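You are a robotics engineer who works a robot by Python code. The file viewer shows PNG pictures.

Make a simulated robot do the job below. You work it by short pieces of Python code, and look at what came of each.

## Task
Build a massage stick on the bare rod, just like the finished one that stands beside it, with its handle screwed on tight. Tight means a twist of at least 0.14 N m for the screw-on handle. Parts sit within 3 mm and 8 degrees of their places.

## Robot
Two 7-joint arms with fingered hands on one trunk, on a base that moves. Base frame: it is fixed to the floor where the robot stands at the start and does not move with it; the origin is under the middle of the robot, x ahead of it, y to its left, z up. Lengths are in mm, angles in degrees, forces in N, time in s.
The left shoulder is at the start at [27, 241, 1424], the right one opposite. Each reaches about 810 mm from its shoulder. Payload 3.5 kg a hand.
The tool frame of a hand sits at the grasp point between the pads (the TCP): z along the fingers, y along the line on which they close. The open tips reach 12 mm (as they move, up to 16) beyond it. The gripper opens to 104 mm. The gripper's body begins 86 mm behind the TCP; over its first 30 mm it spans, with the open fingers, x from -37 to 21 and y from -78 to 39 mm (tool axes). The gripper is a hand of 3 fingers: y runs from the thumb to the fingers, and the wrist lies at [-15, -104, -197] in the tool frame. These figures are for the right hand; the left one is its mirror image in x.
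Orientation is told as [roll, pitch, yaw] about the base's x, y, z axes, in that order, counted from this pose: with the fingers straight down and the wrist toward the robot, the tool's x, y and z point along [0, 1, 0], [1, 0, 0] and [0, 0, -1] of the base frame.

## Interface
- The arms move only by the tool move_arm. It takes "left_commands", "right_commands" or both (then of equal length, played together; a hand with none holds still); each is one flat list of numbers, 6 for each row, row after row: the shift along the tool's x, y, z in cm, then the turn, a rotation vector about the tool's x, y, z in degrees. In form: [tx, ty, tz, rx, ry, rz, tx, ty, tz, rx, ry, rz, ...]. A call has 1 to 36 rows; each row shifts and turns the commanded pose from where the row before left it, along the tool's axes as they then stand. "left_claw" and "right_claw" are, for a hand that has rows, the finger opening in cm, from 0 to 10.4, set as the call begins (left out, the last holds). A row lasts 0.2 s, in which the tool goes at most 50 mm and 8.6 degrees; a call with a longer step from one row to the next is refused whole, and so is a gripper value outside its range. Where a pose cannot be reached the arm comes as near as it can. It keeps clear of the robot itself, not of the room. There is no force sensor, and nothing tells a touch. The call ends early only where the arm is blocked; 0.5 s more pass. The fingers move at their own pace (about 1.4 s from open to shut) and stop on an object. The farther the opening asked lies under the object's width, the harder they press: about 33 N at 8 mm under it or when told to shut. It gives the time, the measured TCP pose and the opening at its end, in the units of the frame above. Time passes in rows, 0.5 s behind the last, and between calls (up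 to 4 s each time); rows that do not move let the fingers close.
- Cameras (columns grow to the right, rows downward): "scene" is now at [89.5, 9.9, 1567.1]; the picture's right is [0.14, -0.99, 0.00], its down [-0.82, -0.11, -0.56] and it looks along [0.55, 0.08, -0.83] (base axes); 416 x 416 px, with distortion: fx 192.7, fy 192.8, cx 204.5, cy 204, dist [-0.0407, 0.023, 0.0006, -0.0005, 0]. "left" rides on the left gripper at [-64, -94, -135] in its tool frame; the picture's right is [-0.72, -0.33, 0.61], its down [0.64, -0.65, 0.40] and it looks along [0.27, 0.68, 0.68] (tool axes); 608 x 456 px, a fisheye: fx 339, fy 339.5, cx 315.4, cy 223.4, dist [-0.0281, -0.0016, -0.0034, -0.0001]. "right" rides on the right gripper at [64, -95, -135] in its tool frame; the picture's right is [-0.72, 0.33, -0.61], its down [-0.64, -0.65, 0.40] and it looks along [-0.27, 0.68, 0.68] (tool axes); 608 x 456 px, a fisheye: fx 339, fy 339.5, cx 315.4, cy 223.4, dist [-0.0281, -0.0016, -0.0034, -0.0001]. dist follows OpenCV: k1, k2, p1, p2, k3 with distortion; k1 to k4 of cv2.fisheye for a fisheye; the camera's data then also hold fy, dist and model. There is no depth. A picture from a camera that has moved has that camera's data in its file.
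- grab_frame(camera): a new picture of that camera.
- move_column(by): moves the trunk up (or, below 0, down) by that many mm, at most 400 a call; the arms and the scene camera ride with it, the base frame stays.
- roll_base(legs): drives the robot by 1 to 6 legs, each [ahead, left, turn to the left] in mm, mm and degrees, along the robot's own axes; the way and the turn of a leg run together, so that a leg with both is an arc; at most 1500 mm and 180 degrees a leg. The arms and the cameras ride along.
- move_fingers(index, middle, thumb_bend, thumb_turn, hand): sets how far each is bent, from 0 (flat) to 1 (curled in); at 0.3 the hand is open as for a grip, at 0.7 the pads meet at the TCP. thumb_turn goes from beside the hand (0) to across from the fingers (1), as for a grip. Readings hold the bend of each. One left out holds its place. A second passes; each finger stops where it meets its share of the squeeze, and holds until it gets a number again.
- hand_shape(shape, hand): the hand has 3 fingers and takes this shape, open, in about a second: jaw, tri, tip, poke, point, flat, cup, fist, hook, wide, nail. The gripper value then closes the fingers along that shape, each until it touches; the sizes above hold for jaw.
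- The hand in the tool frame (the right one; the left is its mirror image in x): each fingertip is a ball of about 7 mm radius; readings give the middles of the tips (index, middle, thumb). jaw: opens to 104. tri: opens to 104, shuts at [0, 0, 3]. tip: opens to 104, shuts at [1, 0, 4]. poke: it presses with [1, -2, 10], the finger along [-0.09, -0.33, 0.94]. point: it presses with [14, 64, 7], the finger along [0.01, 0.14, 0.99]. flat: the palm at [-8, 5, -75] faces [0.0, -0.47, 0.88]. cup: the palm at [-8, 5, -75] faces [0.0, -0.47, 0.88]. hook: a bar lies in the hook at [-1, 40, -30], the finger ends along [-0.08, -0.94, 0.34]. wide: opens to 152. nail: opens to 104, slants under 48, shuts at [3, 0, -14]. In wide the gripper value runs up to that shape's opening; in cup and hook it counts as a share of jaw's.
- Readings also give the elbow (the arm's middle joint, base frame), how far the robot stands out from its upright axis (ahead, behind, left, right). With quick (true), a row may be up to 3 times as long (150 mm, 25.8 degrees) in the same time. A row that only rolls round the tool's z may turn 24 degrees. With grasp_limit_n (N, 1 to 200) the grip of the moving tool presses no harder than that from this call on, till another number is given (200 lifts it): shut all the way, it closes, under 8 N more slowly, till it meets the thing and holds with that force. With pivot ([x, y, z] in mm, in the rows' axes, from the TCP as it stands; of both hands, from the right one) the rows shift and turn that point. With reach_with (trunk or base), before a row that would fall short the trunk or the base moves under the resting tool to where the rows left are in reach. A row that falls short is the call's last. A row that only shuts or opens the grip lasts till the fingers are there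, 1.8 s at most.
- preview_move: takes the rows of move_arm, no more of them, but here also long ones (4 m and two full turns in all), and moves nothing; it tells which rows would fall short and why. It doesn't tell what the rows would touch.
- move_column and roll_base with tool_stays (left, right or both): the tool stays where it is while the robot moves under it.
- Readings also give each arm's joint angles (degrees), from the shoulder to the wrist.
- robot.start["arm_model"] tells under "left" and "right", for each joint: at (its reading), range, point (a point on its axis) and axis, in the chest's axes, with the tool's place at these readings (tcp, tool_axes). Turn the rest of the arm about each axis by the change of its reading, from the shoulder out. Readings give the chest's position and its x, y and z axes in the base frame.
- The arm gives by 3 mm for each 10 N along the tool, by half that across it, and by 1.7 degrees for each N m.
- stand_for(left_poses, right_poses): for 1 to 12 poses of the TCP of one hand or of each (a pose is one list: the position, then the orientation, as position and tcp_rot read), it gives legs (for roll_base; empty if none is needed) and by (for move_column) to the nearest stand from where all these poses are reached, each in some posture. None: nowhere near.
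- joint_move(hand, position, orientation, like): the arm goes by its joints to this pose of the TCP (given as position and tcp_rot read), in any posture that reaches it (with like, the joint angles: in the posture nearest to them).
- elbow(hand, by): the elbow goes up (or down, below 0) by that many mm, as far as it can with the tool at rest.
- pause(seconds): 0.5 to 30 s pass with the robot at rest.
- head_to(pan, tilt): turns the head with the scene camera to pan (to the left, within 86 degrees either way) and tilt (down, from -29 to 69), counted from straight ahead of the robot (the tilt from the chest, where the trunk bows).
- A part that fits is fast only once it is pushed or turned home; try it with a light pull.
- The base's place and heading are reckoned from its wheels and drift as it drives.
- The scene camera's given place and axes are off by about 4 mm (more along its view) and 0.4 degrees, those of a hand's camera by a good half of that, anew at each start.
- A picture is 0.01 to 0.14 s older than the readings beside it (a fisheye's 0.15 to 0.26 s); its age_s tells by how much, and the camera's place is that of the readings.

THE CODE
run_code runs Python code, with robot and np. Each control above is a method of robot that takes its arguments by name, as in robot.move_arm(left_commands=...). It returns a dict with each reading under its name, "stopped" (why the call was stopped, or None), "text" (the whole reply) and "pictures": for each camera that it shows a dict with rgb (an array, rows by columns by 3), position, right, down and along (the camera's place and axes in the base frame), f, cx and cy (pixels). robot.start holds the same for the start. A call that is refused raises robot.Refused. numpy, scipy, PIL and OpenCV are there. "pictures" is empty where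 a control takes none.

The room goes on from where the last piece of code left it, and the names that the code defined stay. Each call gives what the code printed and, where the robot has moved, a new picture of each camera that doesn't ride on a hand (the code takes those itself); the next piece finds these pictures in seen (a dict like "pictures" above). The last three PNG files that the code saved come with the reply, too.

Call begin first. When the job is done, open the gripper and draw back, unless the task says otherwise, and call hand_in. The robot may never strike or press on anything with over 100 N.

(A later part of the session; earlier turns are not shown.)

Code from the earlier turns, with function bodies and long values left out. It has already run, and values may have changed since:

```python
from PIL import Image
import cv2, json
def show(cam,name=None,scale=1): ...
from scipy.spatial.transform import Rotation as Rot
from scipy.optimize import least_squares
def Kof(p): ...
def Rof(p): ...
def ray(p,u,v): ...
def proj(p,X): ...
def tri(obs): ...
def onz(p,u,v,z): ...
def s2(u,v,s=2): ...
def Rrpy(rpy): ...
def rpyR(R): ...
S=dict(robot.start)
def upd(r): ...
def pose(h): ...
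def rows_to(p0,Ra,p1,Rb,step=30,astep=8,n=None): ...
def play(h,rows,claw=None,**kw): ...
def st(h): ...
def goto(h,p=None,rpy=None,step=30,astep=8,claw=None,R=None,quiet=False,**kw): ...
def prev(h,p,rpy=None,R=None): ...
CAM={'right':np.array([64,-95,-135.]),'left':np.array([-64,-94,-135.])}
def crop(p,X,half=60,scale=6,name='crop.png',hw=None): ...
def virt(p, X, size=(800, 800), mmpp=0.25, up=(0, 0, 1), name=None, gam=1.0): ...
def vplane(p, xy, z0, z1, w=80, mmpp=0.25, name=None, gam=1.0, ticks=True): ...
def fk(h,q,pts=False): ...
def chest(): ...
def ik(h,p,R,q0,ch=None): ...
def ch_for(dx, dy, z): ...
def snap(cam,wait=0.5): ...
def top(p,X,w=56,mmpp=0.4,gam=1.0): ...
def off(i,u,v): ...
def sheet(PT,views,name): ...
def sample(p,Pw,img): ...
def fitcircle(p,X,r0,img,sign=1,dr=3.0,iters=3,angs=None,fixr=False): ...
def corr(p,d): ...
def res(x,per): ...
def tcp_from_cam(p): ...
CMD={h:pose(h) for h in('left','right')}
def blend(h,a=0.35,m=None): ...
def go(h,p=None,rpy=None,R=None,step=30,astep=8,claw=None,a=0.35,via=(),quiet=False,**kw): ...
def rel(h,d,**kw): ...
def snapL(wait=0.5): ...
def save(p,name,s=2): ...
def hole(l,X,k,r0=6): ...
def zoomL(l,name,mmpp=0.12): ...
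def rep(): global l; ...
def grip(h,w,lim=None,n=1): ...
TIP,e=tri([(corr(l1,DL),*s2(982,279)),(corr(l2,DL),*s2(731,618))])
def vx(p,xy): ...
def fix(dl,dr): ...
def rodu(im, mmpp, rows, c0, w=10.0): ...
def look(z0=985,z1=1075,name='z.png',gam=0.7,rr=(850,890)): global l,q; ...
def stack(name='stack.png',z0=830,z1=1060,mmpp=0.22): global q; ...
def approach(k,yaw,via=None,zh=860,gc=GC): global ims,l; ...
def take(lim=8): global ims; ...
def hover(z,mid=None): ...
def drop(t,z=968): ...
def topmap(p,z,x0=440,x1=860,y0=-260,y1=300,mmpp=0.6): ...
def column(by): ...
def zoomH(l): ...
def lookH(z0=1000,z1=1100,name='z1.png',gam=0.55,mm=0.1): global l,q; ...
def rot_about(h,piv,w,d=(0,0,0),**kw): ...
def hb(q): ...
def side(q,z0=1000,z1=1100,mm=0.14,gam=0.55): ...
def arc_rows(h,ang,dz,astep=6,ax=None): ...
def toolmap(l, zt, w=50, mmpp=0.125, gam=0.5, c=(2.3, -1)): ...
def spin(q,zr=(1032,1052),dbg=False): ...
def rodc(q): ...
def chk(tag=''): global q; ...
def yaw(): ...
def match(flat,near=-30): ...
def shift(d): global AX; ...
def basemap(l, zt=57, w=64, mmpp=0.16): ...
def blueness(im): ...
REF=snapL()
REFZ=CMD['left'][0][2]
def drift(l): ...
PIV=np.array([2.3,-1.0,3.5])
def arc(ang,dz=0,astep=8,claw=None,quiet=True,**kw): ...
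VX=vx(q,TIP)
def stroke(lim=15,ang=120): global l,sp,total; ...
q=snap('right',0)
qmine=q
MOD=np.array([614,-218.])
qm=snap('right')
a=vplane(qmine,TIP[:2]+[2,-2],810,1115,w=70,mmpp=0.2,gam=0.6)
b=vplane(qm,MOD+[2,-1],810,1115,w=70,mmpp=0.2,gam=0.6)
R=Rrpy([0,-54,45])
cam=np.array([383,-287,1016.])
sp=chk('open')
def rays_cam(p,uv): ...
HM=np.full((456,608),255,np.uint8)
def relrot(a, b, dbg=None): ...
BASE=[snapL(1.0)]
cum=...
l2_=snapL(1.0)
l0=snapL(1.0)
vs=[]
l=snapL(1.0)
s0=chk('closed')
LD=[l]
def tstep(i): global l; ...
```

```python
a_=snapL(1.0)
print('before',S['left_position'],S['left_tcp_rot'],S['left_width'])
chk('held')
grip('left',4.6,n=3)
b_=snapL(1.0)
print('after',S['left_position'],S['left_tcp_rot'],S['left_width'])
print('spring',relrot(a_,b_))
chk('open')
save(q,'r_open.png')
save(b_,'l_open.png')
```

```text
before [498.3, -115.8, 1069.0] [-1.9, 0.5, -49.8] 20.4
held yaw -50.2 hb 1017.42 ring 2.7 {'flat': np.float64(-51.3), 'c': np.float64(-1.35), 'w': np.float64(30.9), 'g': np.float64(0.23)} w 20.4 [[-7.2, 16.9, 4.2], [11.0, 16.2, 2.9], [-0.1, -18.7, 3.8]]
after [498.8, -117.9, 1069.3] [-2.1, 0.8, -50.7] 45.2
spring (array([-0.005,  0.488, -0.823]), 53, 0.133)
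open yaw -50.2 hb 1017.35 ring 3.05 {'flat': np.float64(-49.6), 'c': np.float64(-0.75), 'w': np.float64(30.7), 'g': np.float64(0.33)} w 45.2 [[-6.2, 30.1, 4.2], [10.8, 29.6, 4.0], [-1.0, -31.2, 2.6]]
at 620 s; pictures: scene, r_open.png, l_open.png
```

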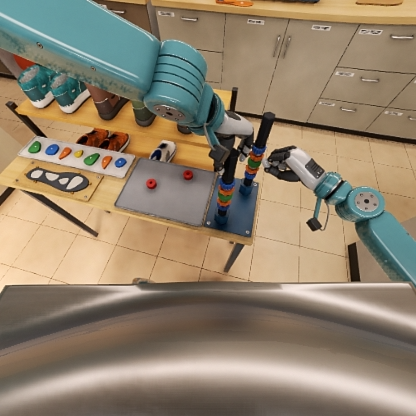

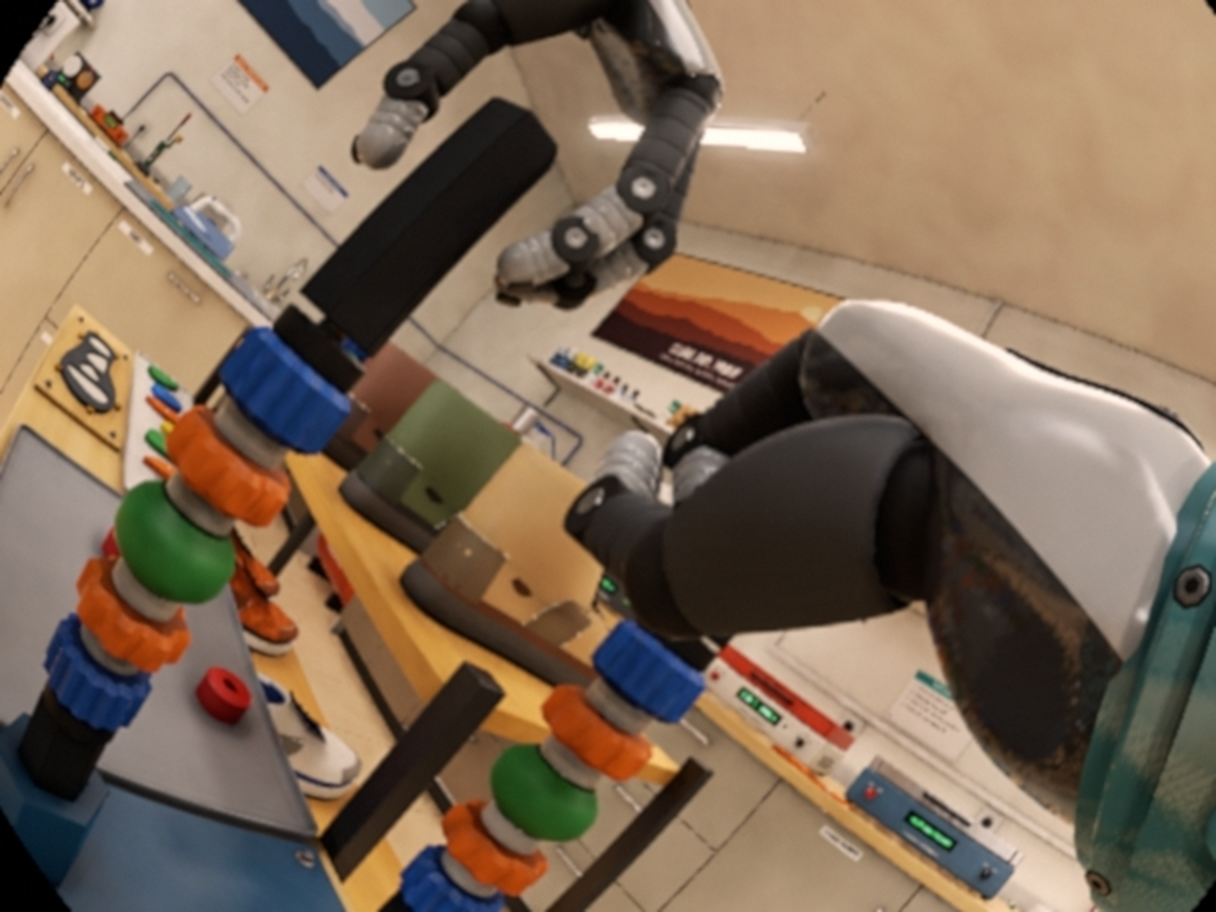

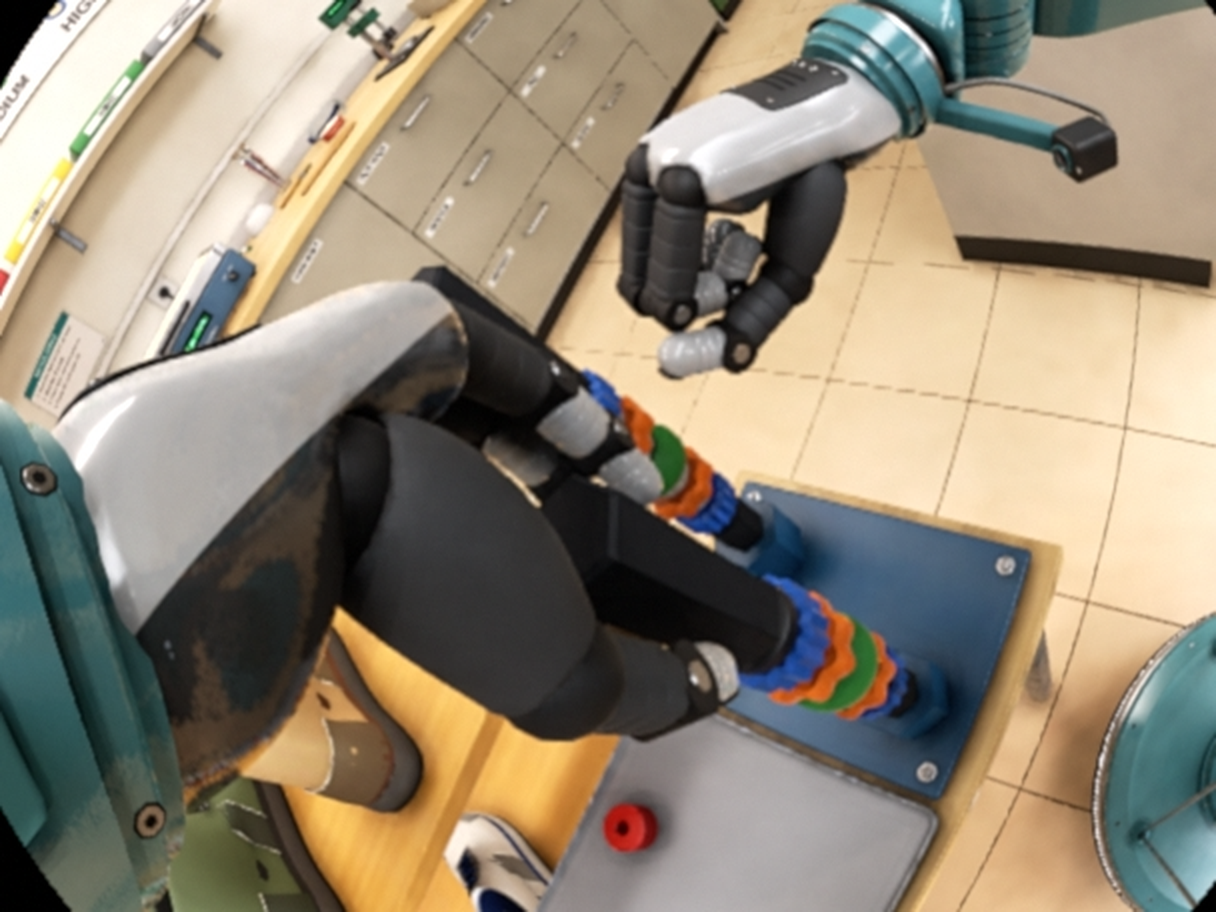

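```python
grip('left',0,25,n=3)
l=snapL(1.0);print('closed lag',relrot(b_,l),S['left_position'],S['left_tcp_rot'])
chk('closed')
r3=tstep(3);print(S['left_position'],S['left_tcp_rot'])
save(q,'r_t3.png')
```

```text
closed lag (array([-0.095, -0.06 ,  0.137]), 61, 0.056) [499.0, -118.1, 1069.4] [-2.2, 0.7, -50.5]
closed yaw -50.2 hb 1017.47 ring 2.7 {'flat': np.float64(-50.3), 'c': np.float64(-1.45), 'w': np.float64(30.7), 'g': np.float64(0.29)} w 18.1 [[-5.4, 16.6, 4.3], [10.4, 15.6, 4.5], [0.0, -20.2, 3.0]]
3 lag [-0.259  0.268  0.416] 66 0.046 torque~0.24
    yaw -53.2 hb 1017.43 ring 2.55 {'flat': np.float64(-50.8), 'c': np.float64(-1.8), 'w': np.float64(30.8), 'g': np.float64(0.25)} w 17.5 [[-6.1, 17.2, 5.2], [10.4, 15.6, 4.5], [-0.7, -19.9, 3.0]]
[498.7, -118.3, 1069.5] [-2.3, 0.5, -53.2]
at 626 s; pictures: scene, r_t3.png
```

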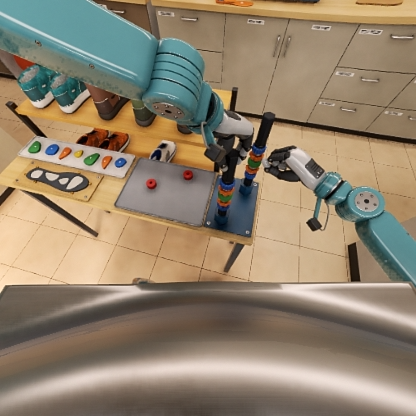

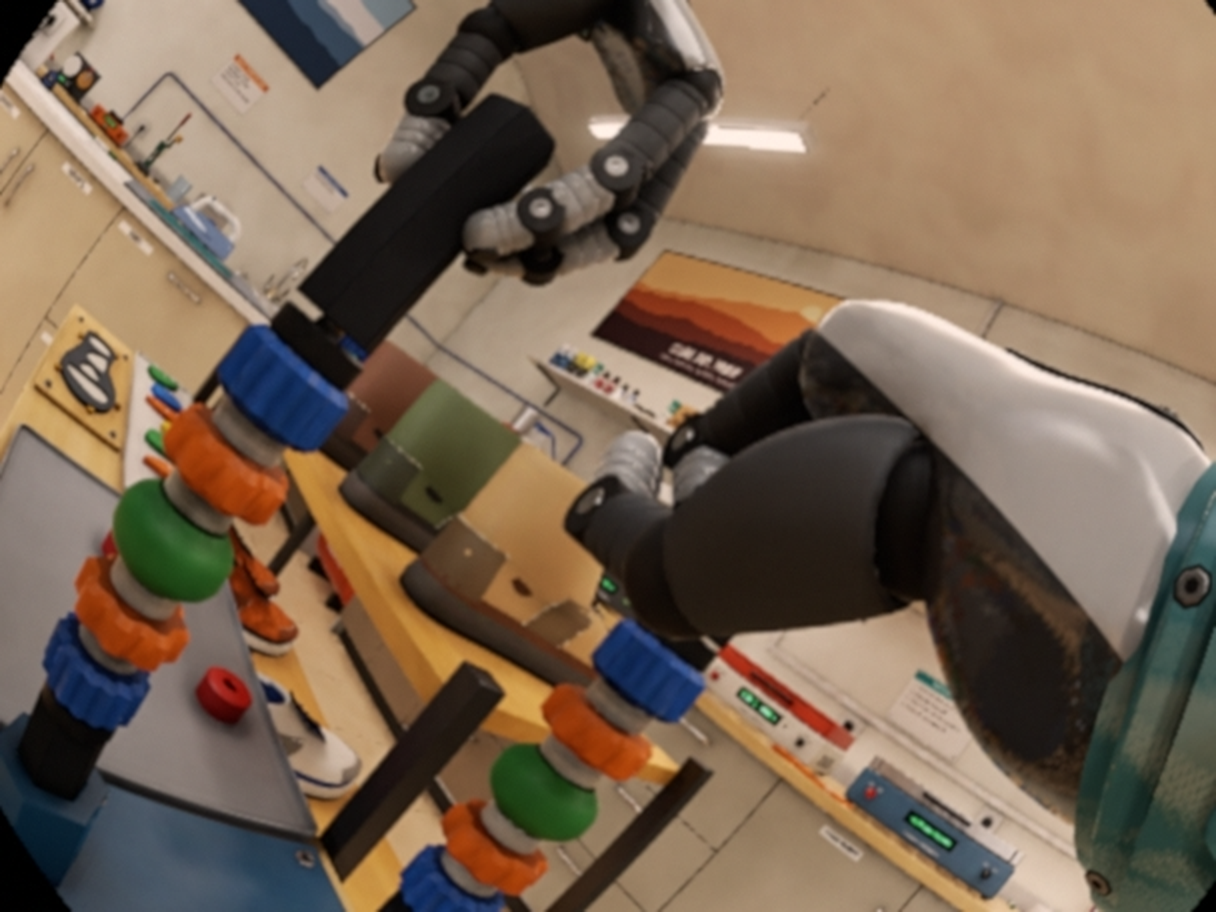

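```python
r4=tstep(4);print(S['left_position'],S['left_tcp_rot'])
```

```text
4 lag [-0.271  0.194  0.64 ] 67 0.108 torque~0.38
    yaw -56.2 hb 1017.45 ring 2.7 {'flat': np.float64(-50.4), 'c': np.float64(-1.6), 'w': np.float64(30.8), 'g': np.float64(0.36)} w 17.2 [[-6.1, 17.2, 5.2], [10.5, 15.1, 4.1], [-0.7, -19.9, 3.0]]
[498.8, -118.2, 1069.7] [-2.2, 0.5, -56.0]
at 629 s; pictures: scene
```

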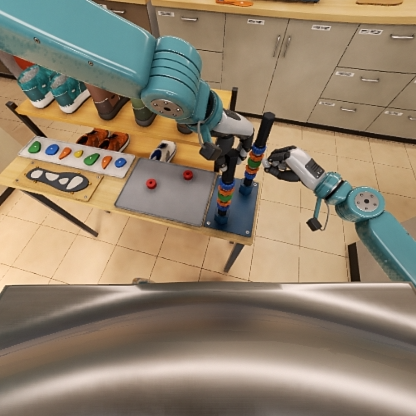

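```python
a2=snapL(1.0)
print('before',S['left_position'],S['left_tcp_rot'],S['left_width'])
grip('left',5.0,n=3)
b2=snapL(1.0)
print('after',S['left_position'],S['left_tcp_rot'],S['left_width'])
w,n,e=relrot(a2,b2);print('spring',w,n,e)
Rl=CMD['left'][1];rr=-(Rl@np.array([15,-104,-197.]))
print('twist net of side load %.2f'%((-w/1.7)@rr/rr[2]))
chk('open')
save(q,'r_open.png')
```

```text
before [498.6, -118.3, 1069.7] [-2.2, 0.5, -56.0] 17.3
after [498.5, -117.6, 1069.4] [-2.2, 0.5, -56.5] 49.3
spring [ 0.084  0.055 -0.491] 30 0.181
twist net of side load 0.28
open yaw -56.2 hb 1017.36 ring 3.05 {'flat': np.float64(-49.6), 'c': np.float64(-0.75), 'w': np.float64(30.7), 'g': np.float64(0.31)} w 49.3 [[-6.1, 31.9, 3.3], [11.4, 31.5, 4.0], [-0.6, -32.9, 2.7]]
at 634 s; pictures: scene, r_open.png
```

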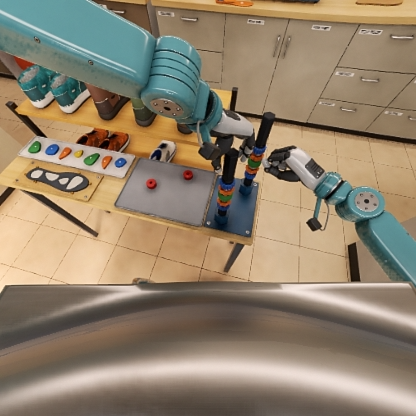

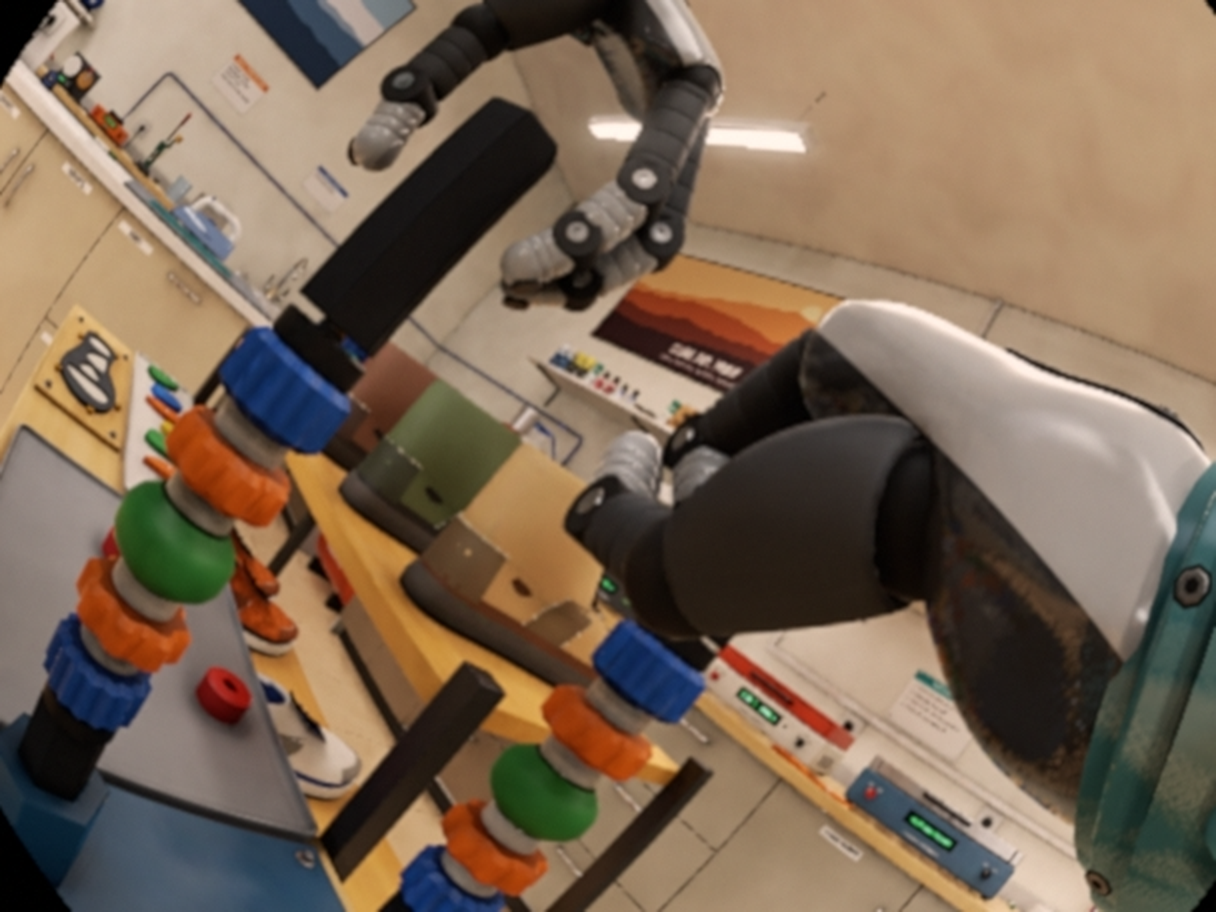

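```python
rel('left',[0,0,80],step=20)
chk('lifted')
save(q,'r_lift.png')
```

```text
left cmd [ 492.4 -115.9 1147.6] err [ 5.6 -2.7  2.6] rot [-2.2, 0.5, -56.5] w 49.3 q [126, 17, -109, 110, 94, -41, 40] t 634.9
lifted yaw -56.2 hb 1017.34 ring 3.1 {'flat': np.float64(-45.3), 'c': np.float64(-0.65), 'w': np.float64(30.7), 'g': np.float64(0.24)} w 49.3 [[-6.1, 31.9, 3.3], [11.4, 31.5, 4.0], [-0.6, -32.9, 2.7]]
at 635 s; pictures: scene, r_lift.png
```

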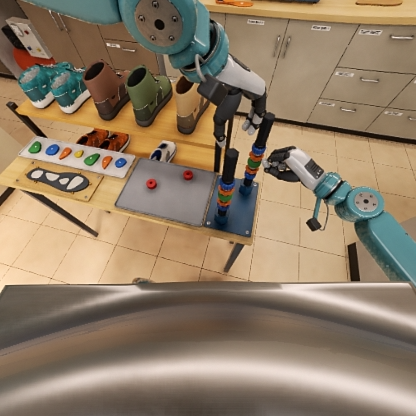

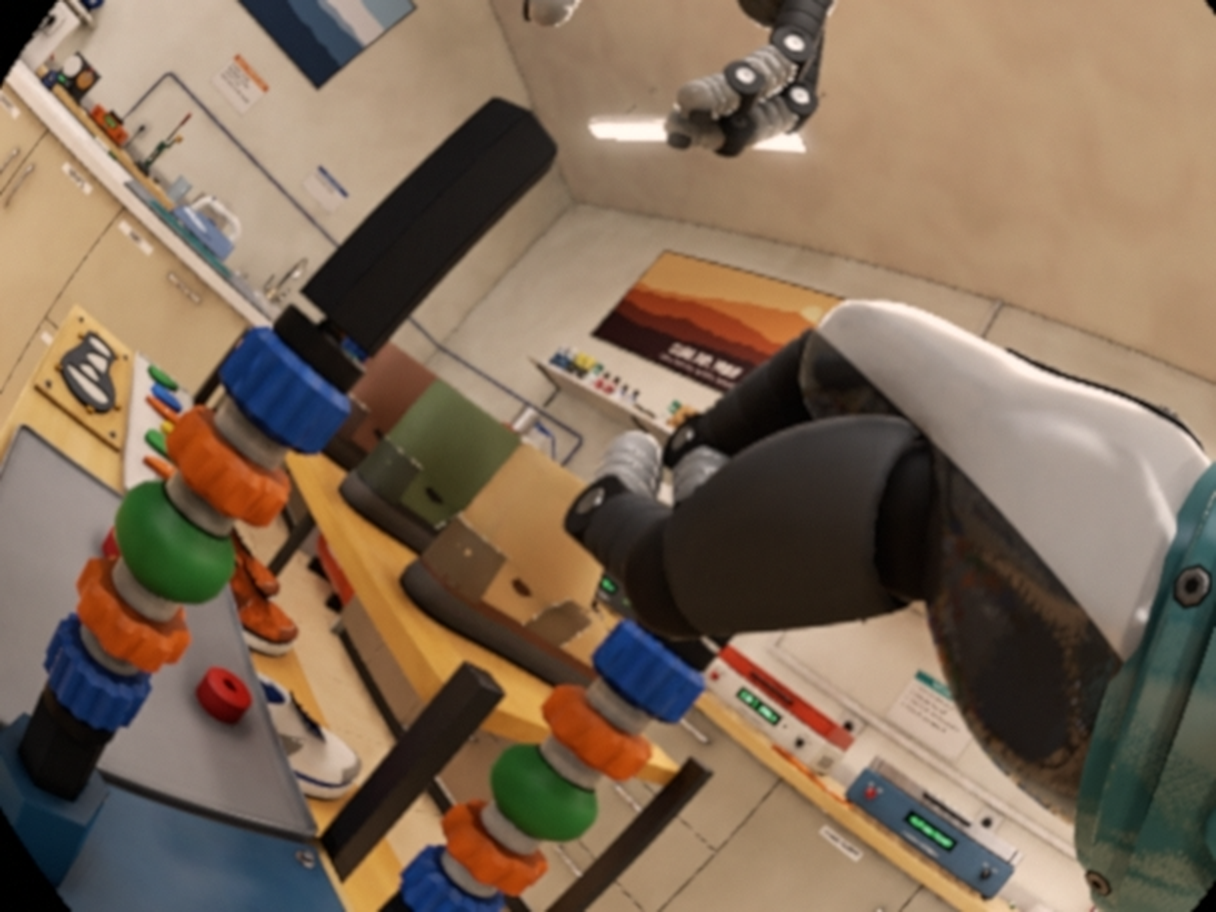

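```python
from PIL import Image
A=np.array(Image.open('r_open.png').convert('RGB')).astype(float);B=np.array(Image.open('r_lift.png').convert('RGB')).astype(float)
def cr(x):
    c=x[70:400,270:600];c=np.clip(c/60,0,1)**0.8*255
    return cv2.resize(c.astype(np.uint8),None,fx=2,fy=2,interpolation=cv2.INTER_CUBIC)
Image.fromarray(np.hstack([cr(A),cr(B)])).save('cmp.png')
for i in range(3):
    robot.pause(seconds=0.5);chk('again')
```

```text
again yaw -56.2 hb 1017.37 ring 3.05 {'flat': np.float64(-45.3), 'c': np.float64(-0.75), 'w': np.float64(30.7), 'g': np.float64(0.24)} w 49.3 [[-6.1, 31.9, 3.3], [11.4, 31.5, 4.0], [-0.6, -32.9, 2.7]]
again yaw -56.2 hb 1017.38 ring 3.05 {'flat': np.float64(-50.7), 'c': np.float64(-0.75), 'w': np.float64(30.7), 'g': np.float64(0.25)} w 49.3 [[-6.1, 31.9, 3.3], [11.4, 31.5, 4.0], [-0.6, -32.9, 2.7]]
again yaw -56.2 hb 1017.39 ring 3.05 {'flat': np.float64(-45.3), 'c': np.float64(-0.75), 'w': np.float64(30.7), 'g': np.float64(0.22)} w 49.3 [[-6.1, 31.9, 3.3], [11.4, 31.5, 4.0], [-0.6, -32.9, 2.7]]
at 638 s; pictures: scene, cmp.png
```

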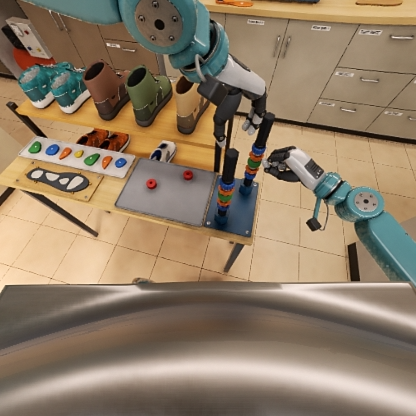

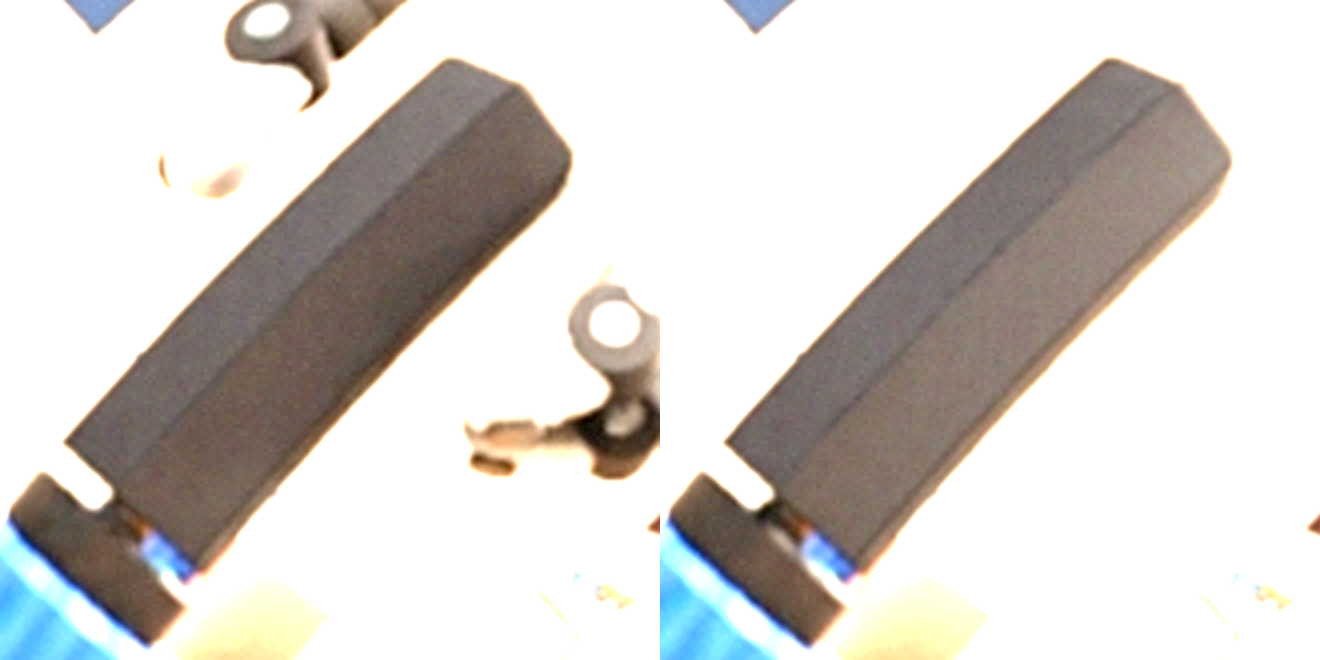

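```python
go('left',(470,60,1170),a=0)
grip('left',10.4)
go('right',(500,-330,1030),a=0)
q=snap('right',0.8)
save(q,'r_final.png')
l=snapL(0.5);save(l,'l_final.png')
```

```text
left cmd [ 470.   60. 1170.] err [ 7.2 -1.1  3.7] rot [-1.8, 0.5, -56.4] w 49.3 q [130, 54, -110, 128, 104, -50, 17] t 640.1
right cmd [ 500. -330. 1030.] err [-0.3 -0.7  1.5] rot [0.0, -53.7, 45.6] w 0.0 q [-20, 39, 18, 117, 127, -42, -81] t 646.8
at 649 s; pictures: scene, r_final.png, l_final.png
```

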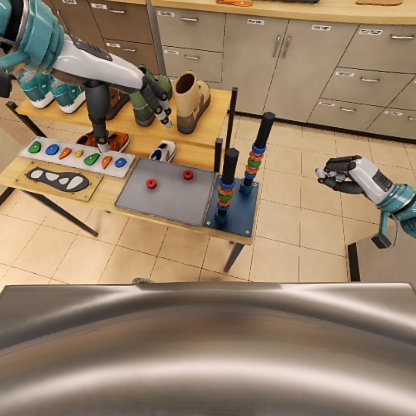

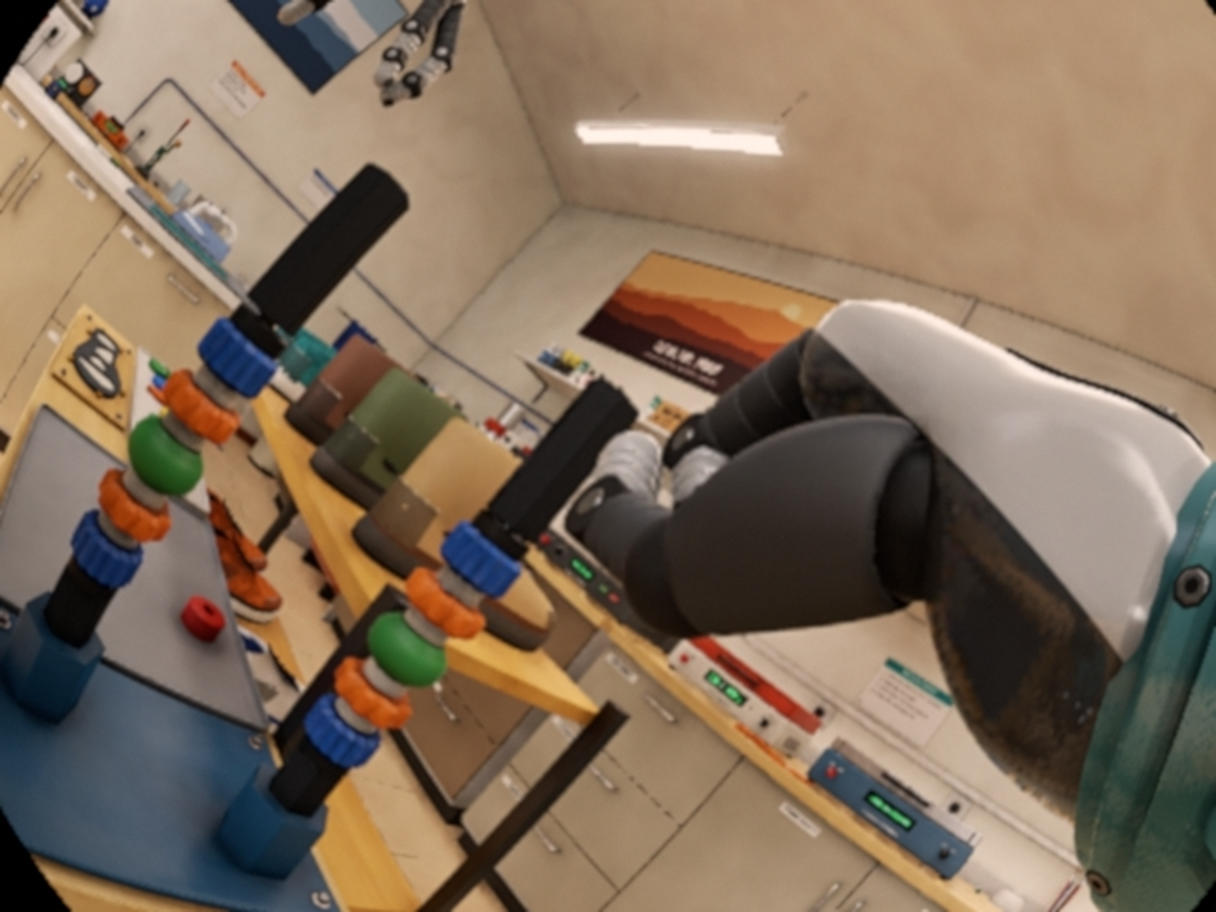

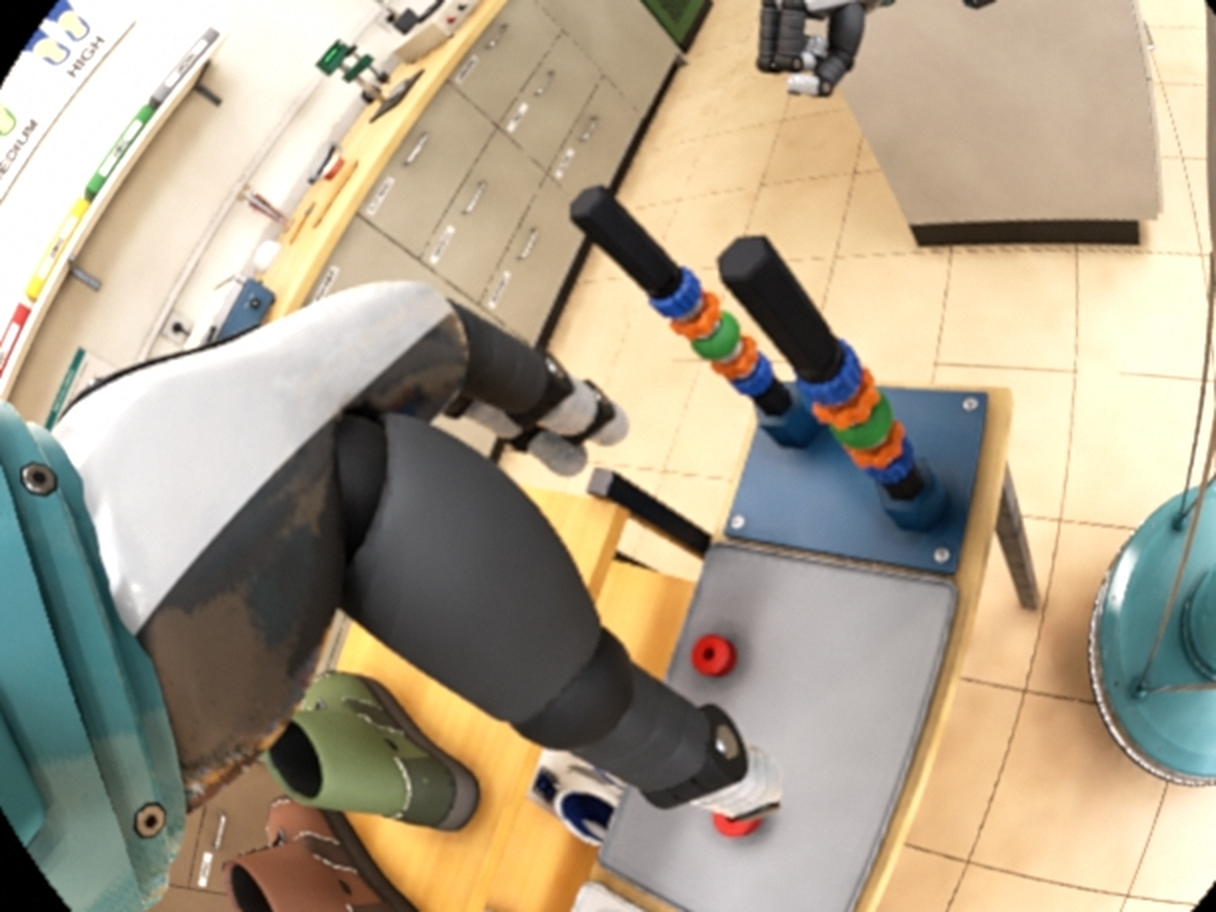

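```python
i1=vplane(q,TIP[:2]+[2,-2],820,1115,w=80,mmpp=0.25,gam=0.6)
i2=vplane(q,MOD,820,1115,w=80,mmpp=0.25,gam=0.6)
Image.fromarray(np.hstack([i1,i2])).save('both.png')
r=robot.hand_shape(shape='jaw',hand='right');upd(r)
print(r['text'][:700])
```

```text
clock: 652.0
left_position: [476.9, 58.1, 1174.5]
left_tcp_rot: [-1.9, 0.6, -56.5]
left_width: 96.0
left_shape: jaw
left_bend: [0.31, 0.3, 0.35, 0.97]
left_fingertips: [[-5.8, 57.2, 2.8], [10.5, 60.2, 3.0], [0.4, -59.6, 1.0]]
left_joint angles: [132.2, 53.0, -111.4, 127.4, 105.3, -49.0, 16.5]
left_elbow: [314.1, 404.5, 1387.1]
right_position: [500.0, -330.8, 1031.4]
right_tcp_rot: [-0.1, -53.8, 45.4]
right_width: 95.0
right_shape: jaw
right_bend: [0.33, 0.37, 0.33, 0.97]
right_fingertips: [[6.8, 53.7, 3.6], [-11.0, 49.8, 4.9], [2.0, -56.5, 1.8]]
right_joint angles: [-20.5, 39.2, 18.2, 116.8, 126.5, -41.7, -80.9]
right_elbow: [75.9, -498.6, 1049.3]
trunk travel left (down, up): [-368.0, 386.0
at 652 s; pictures: scene, both.png
```

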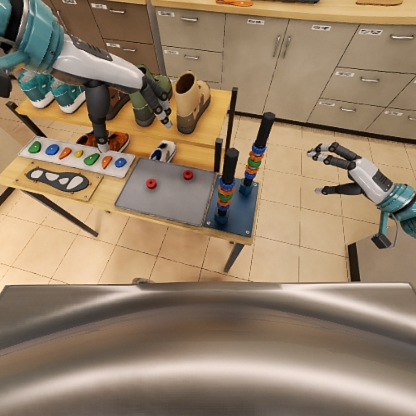

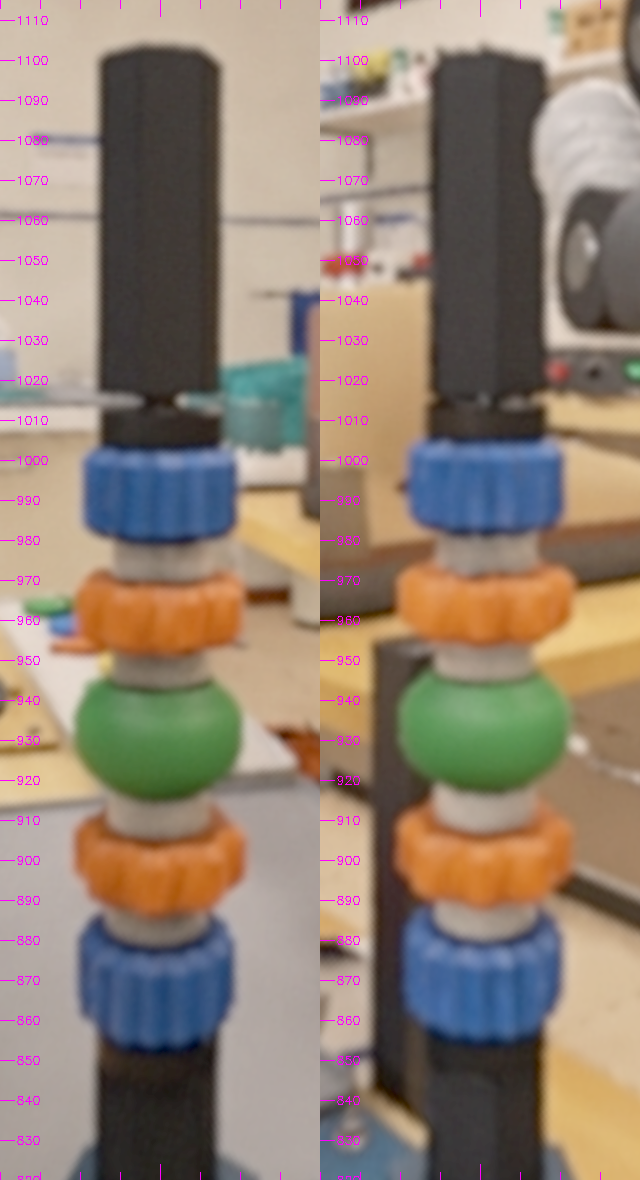

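Request:
hand_in()

```text
Handed in.
```

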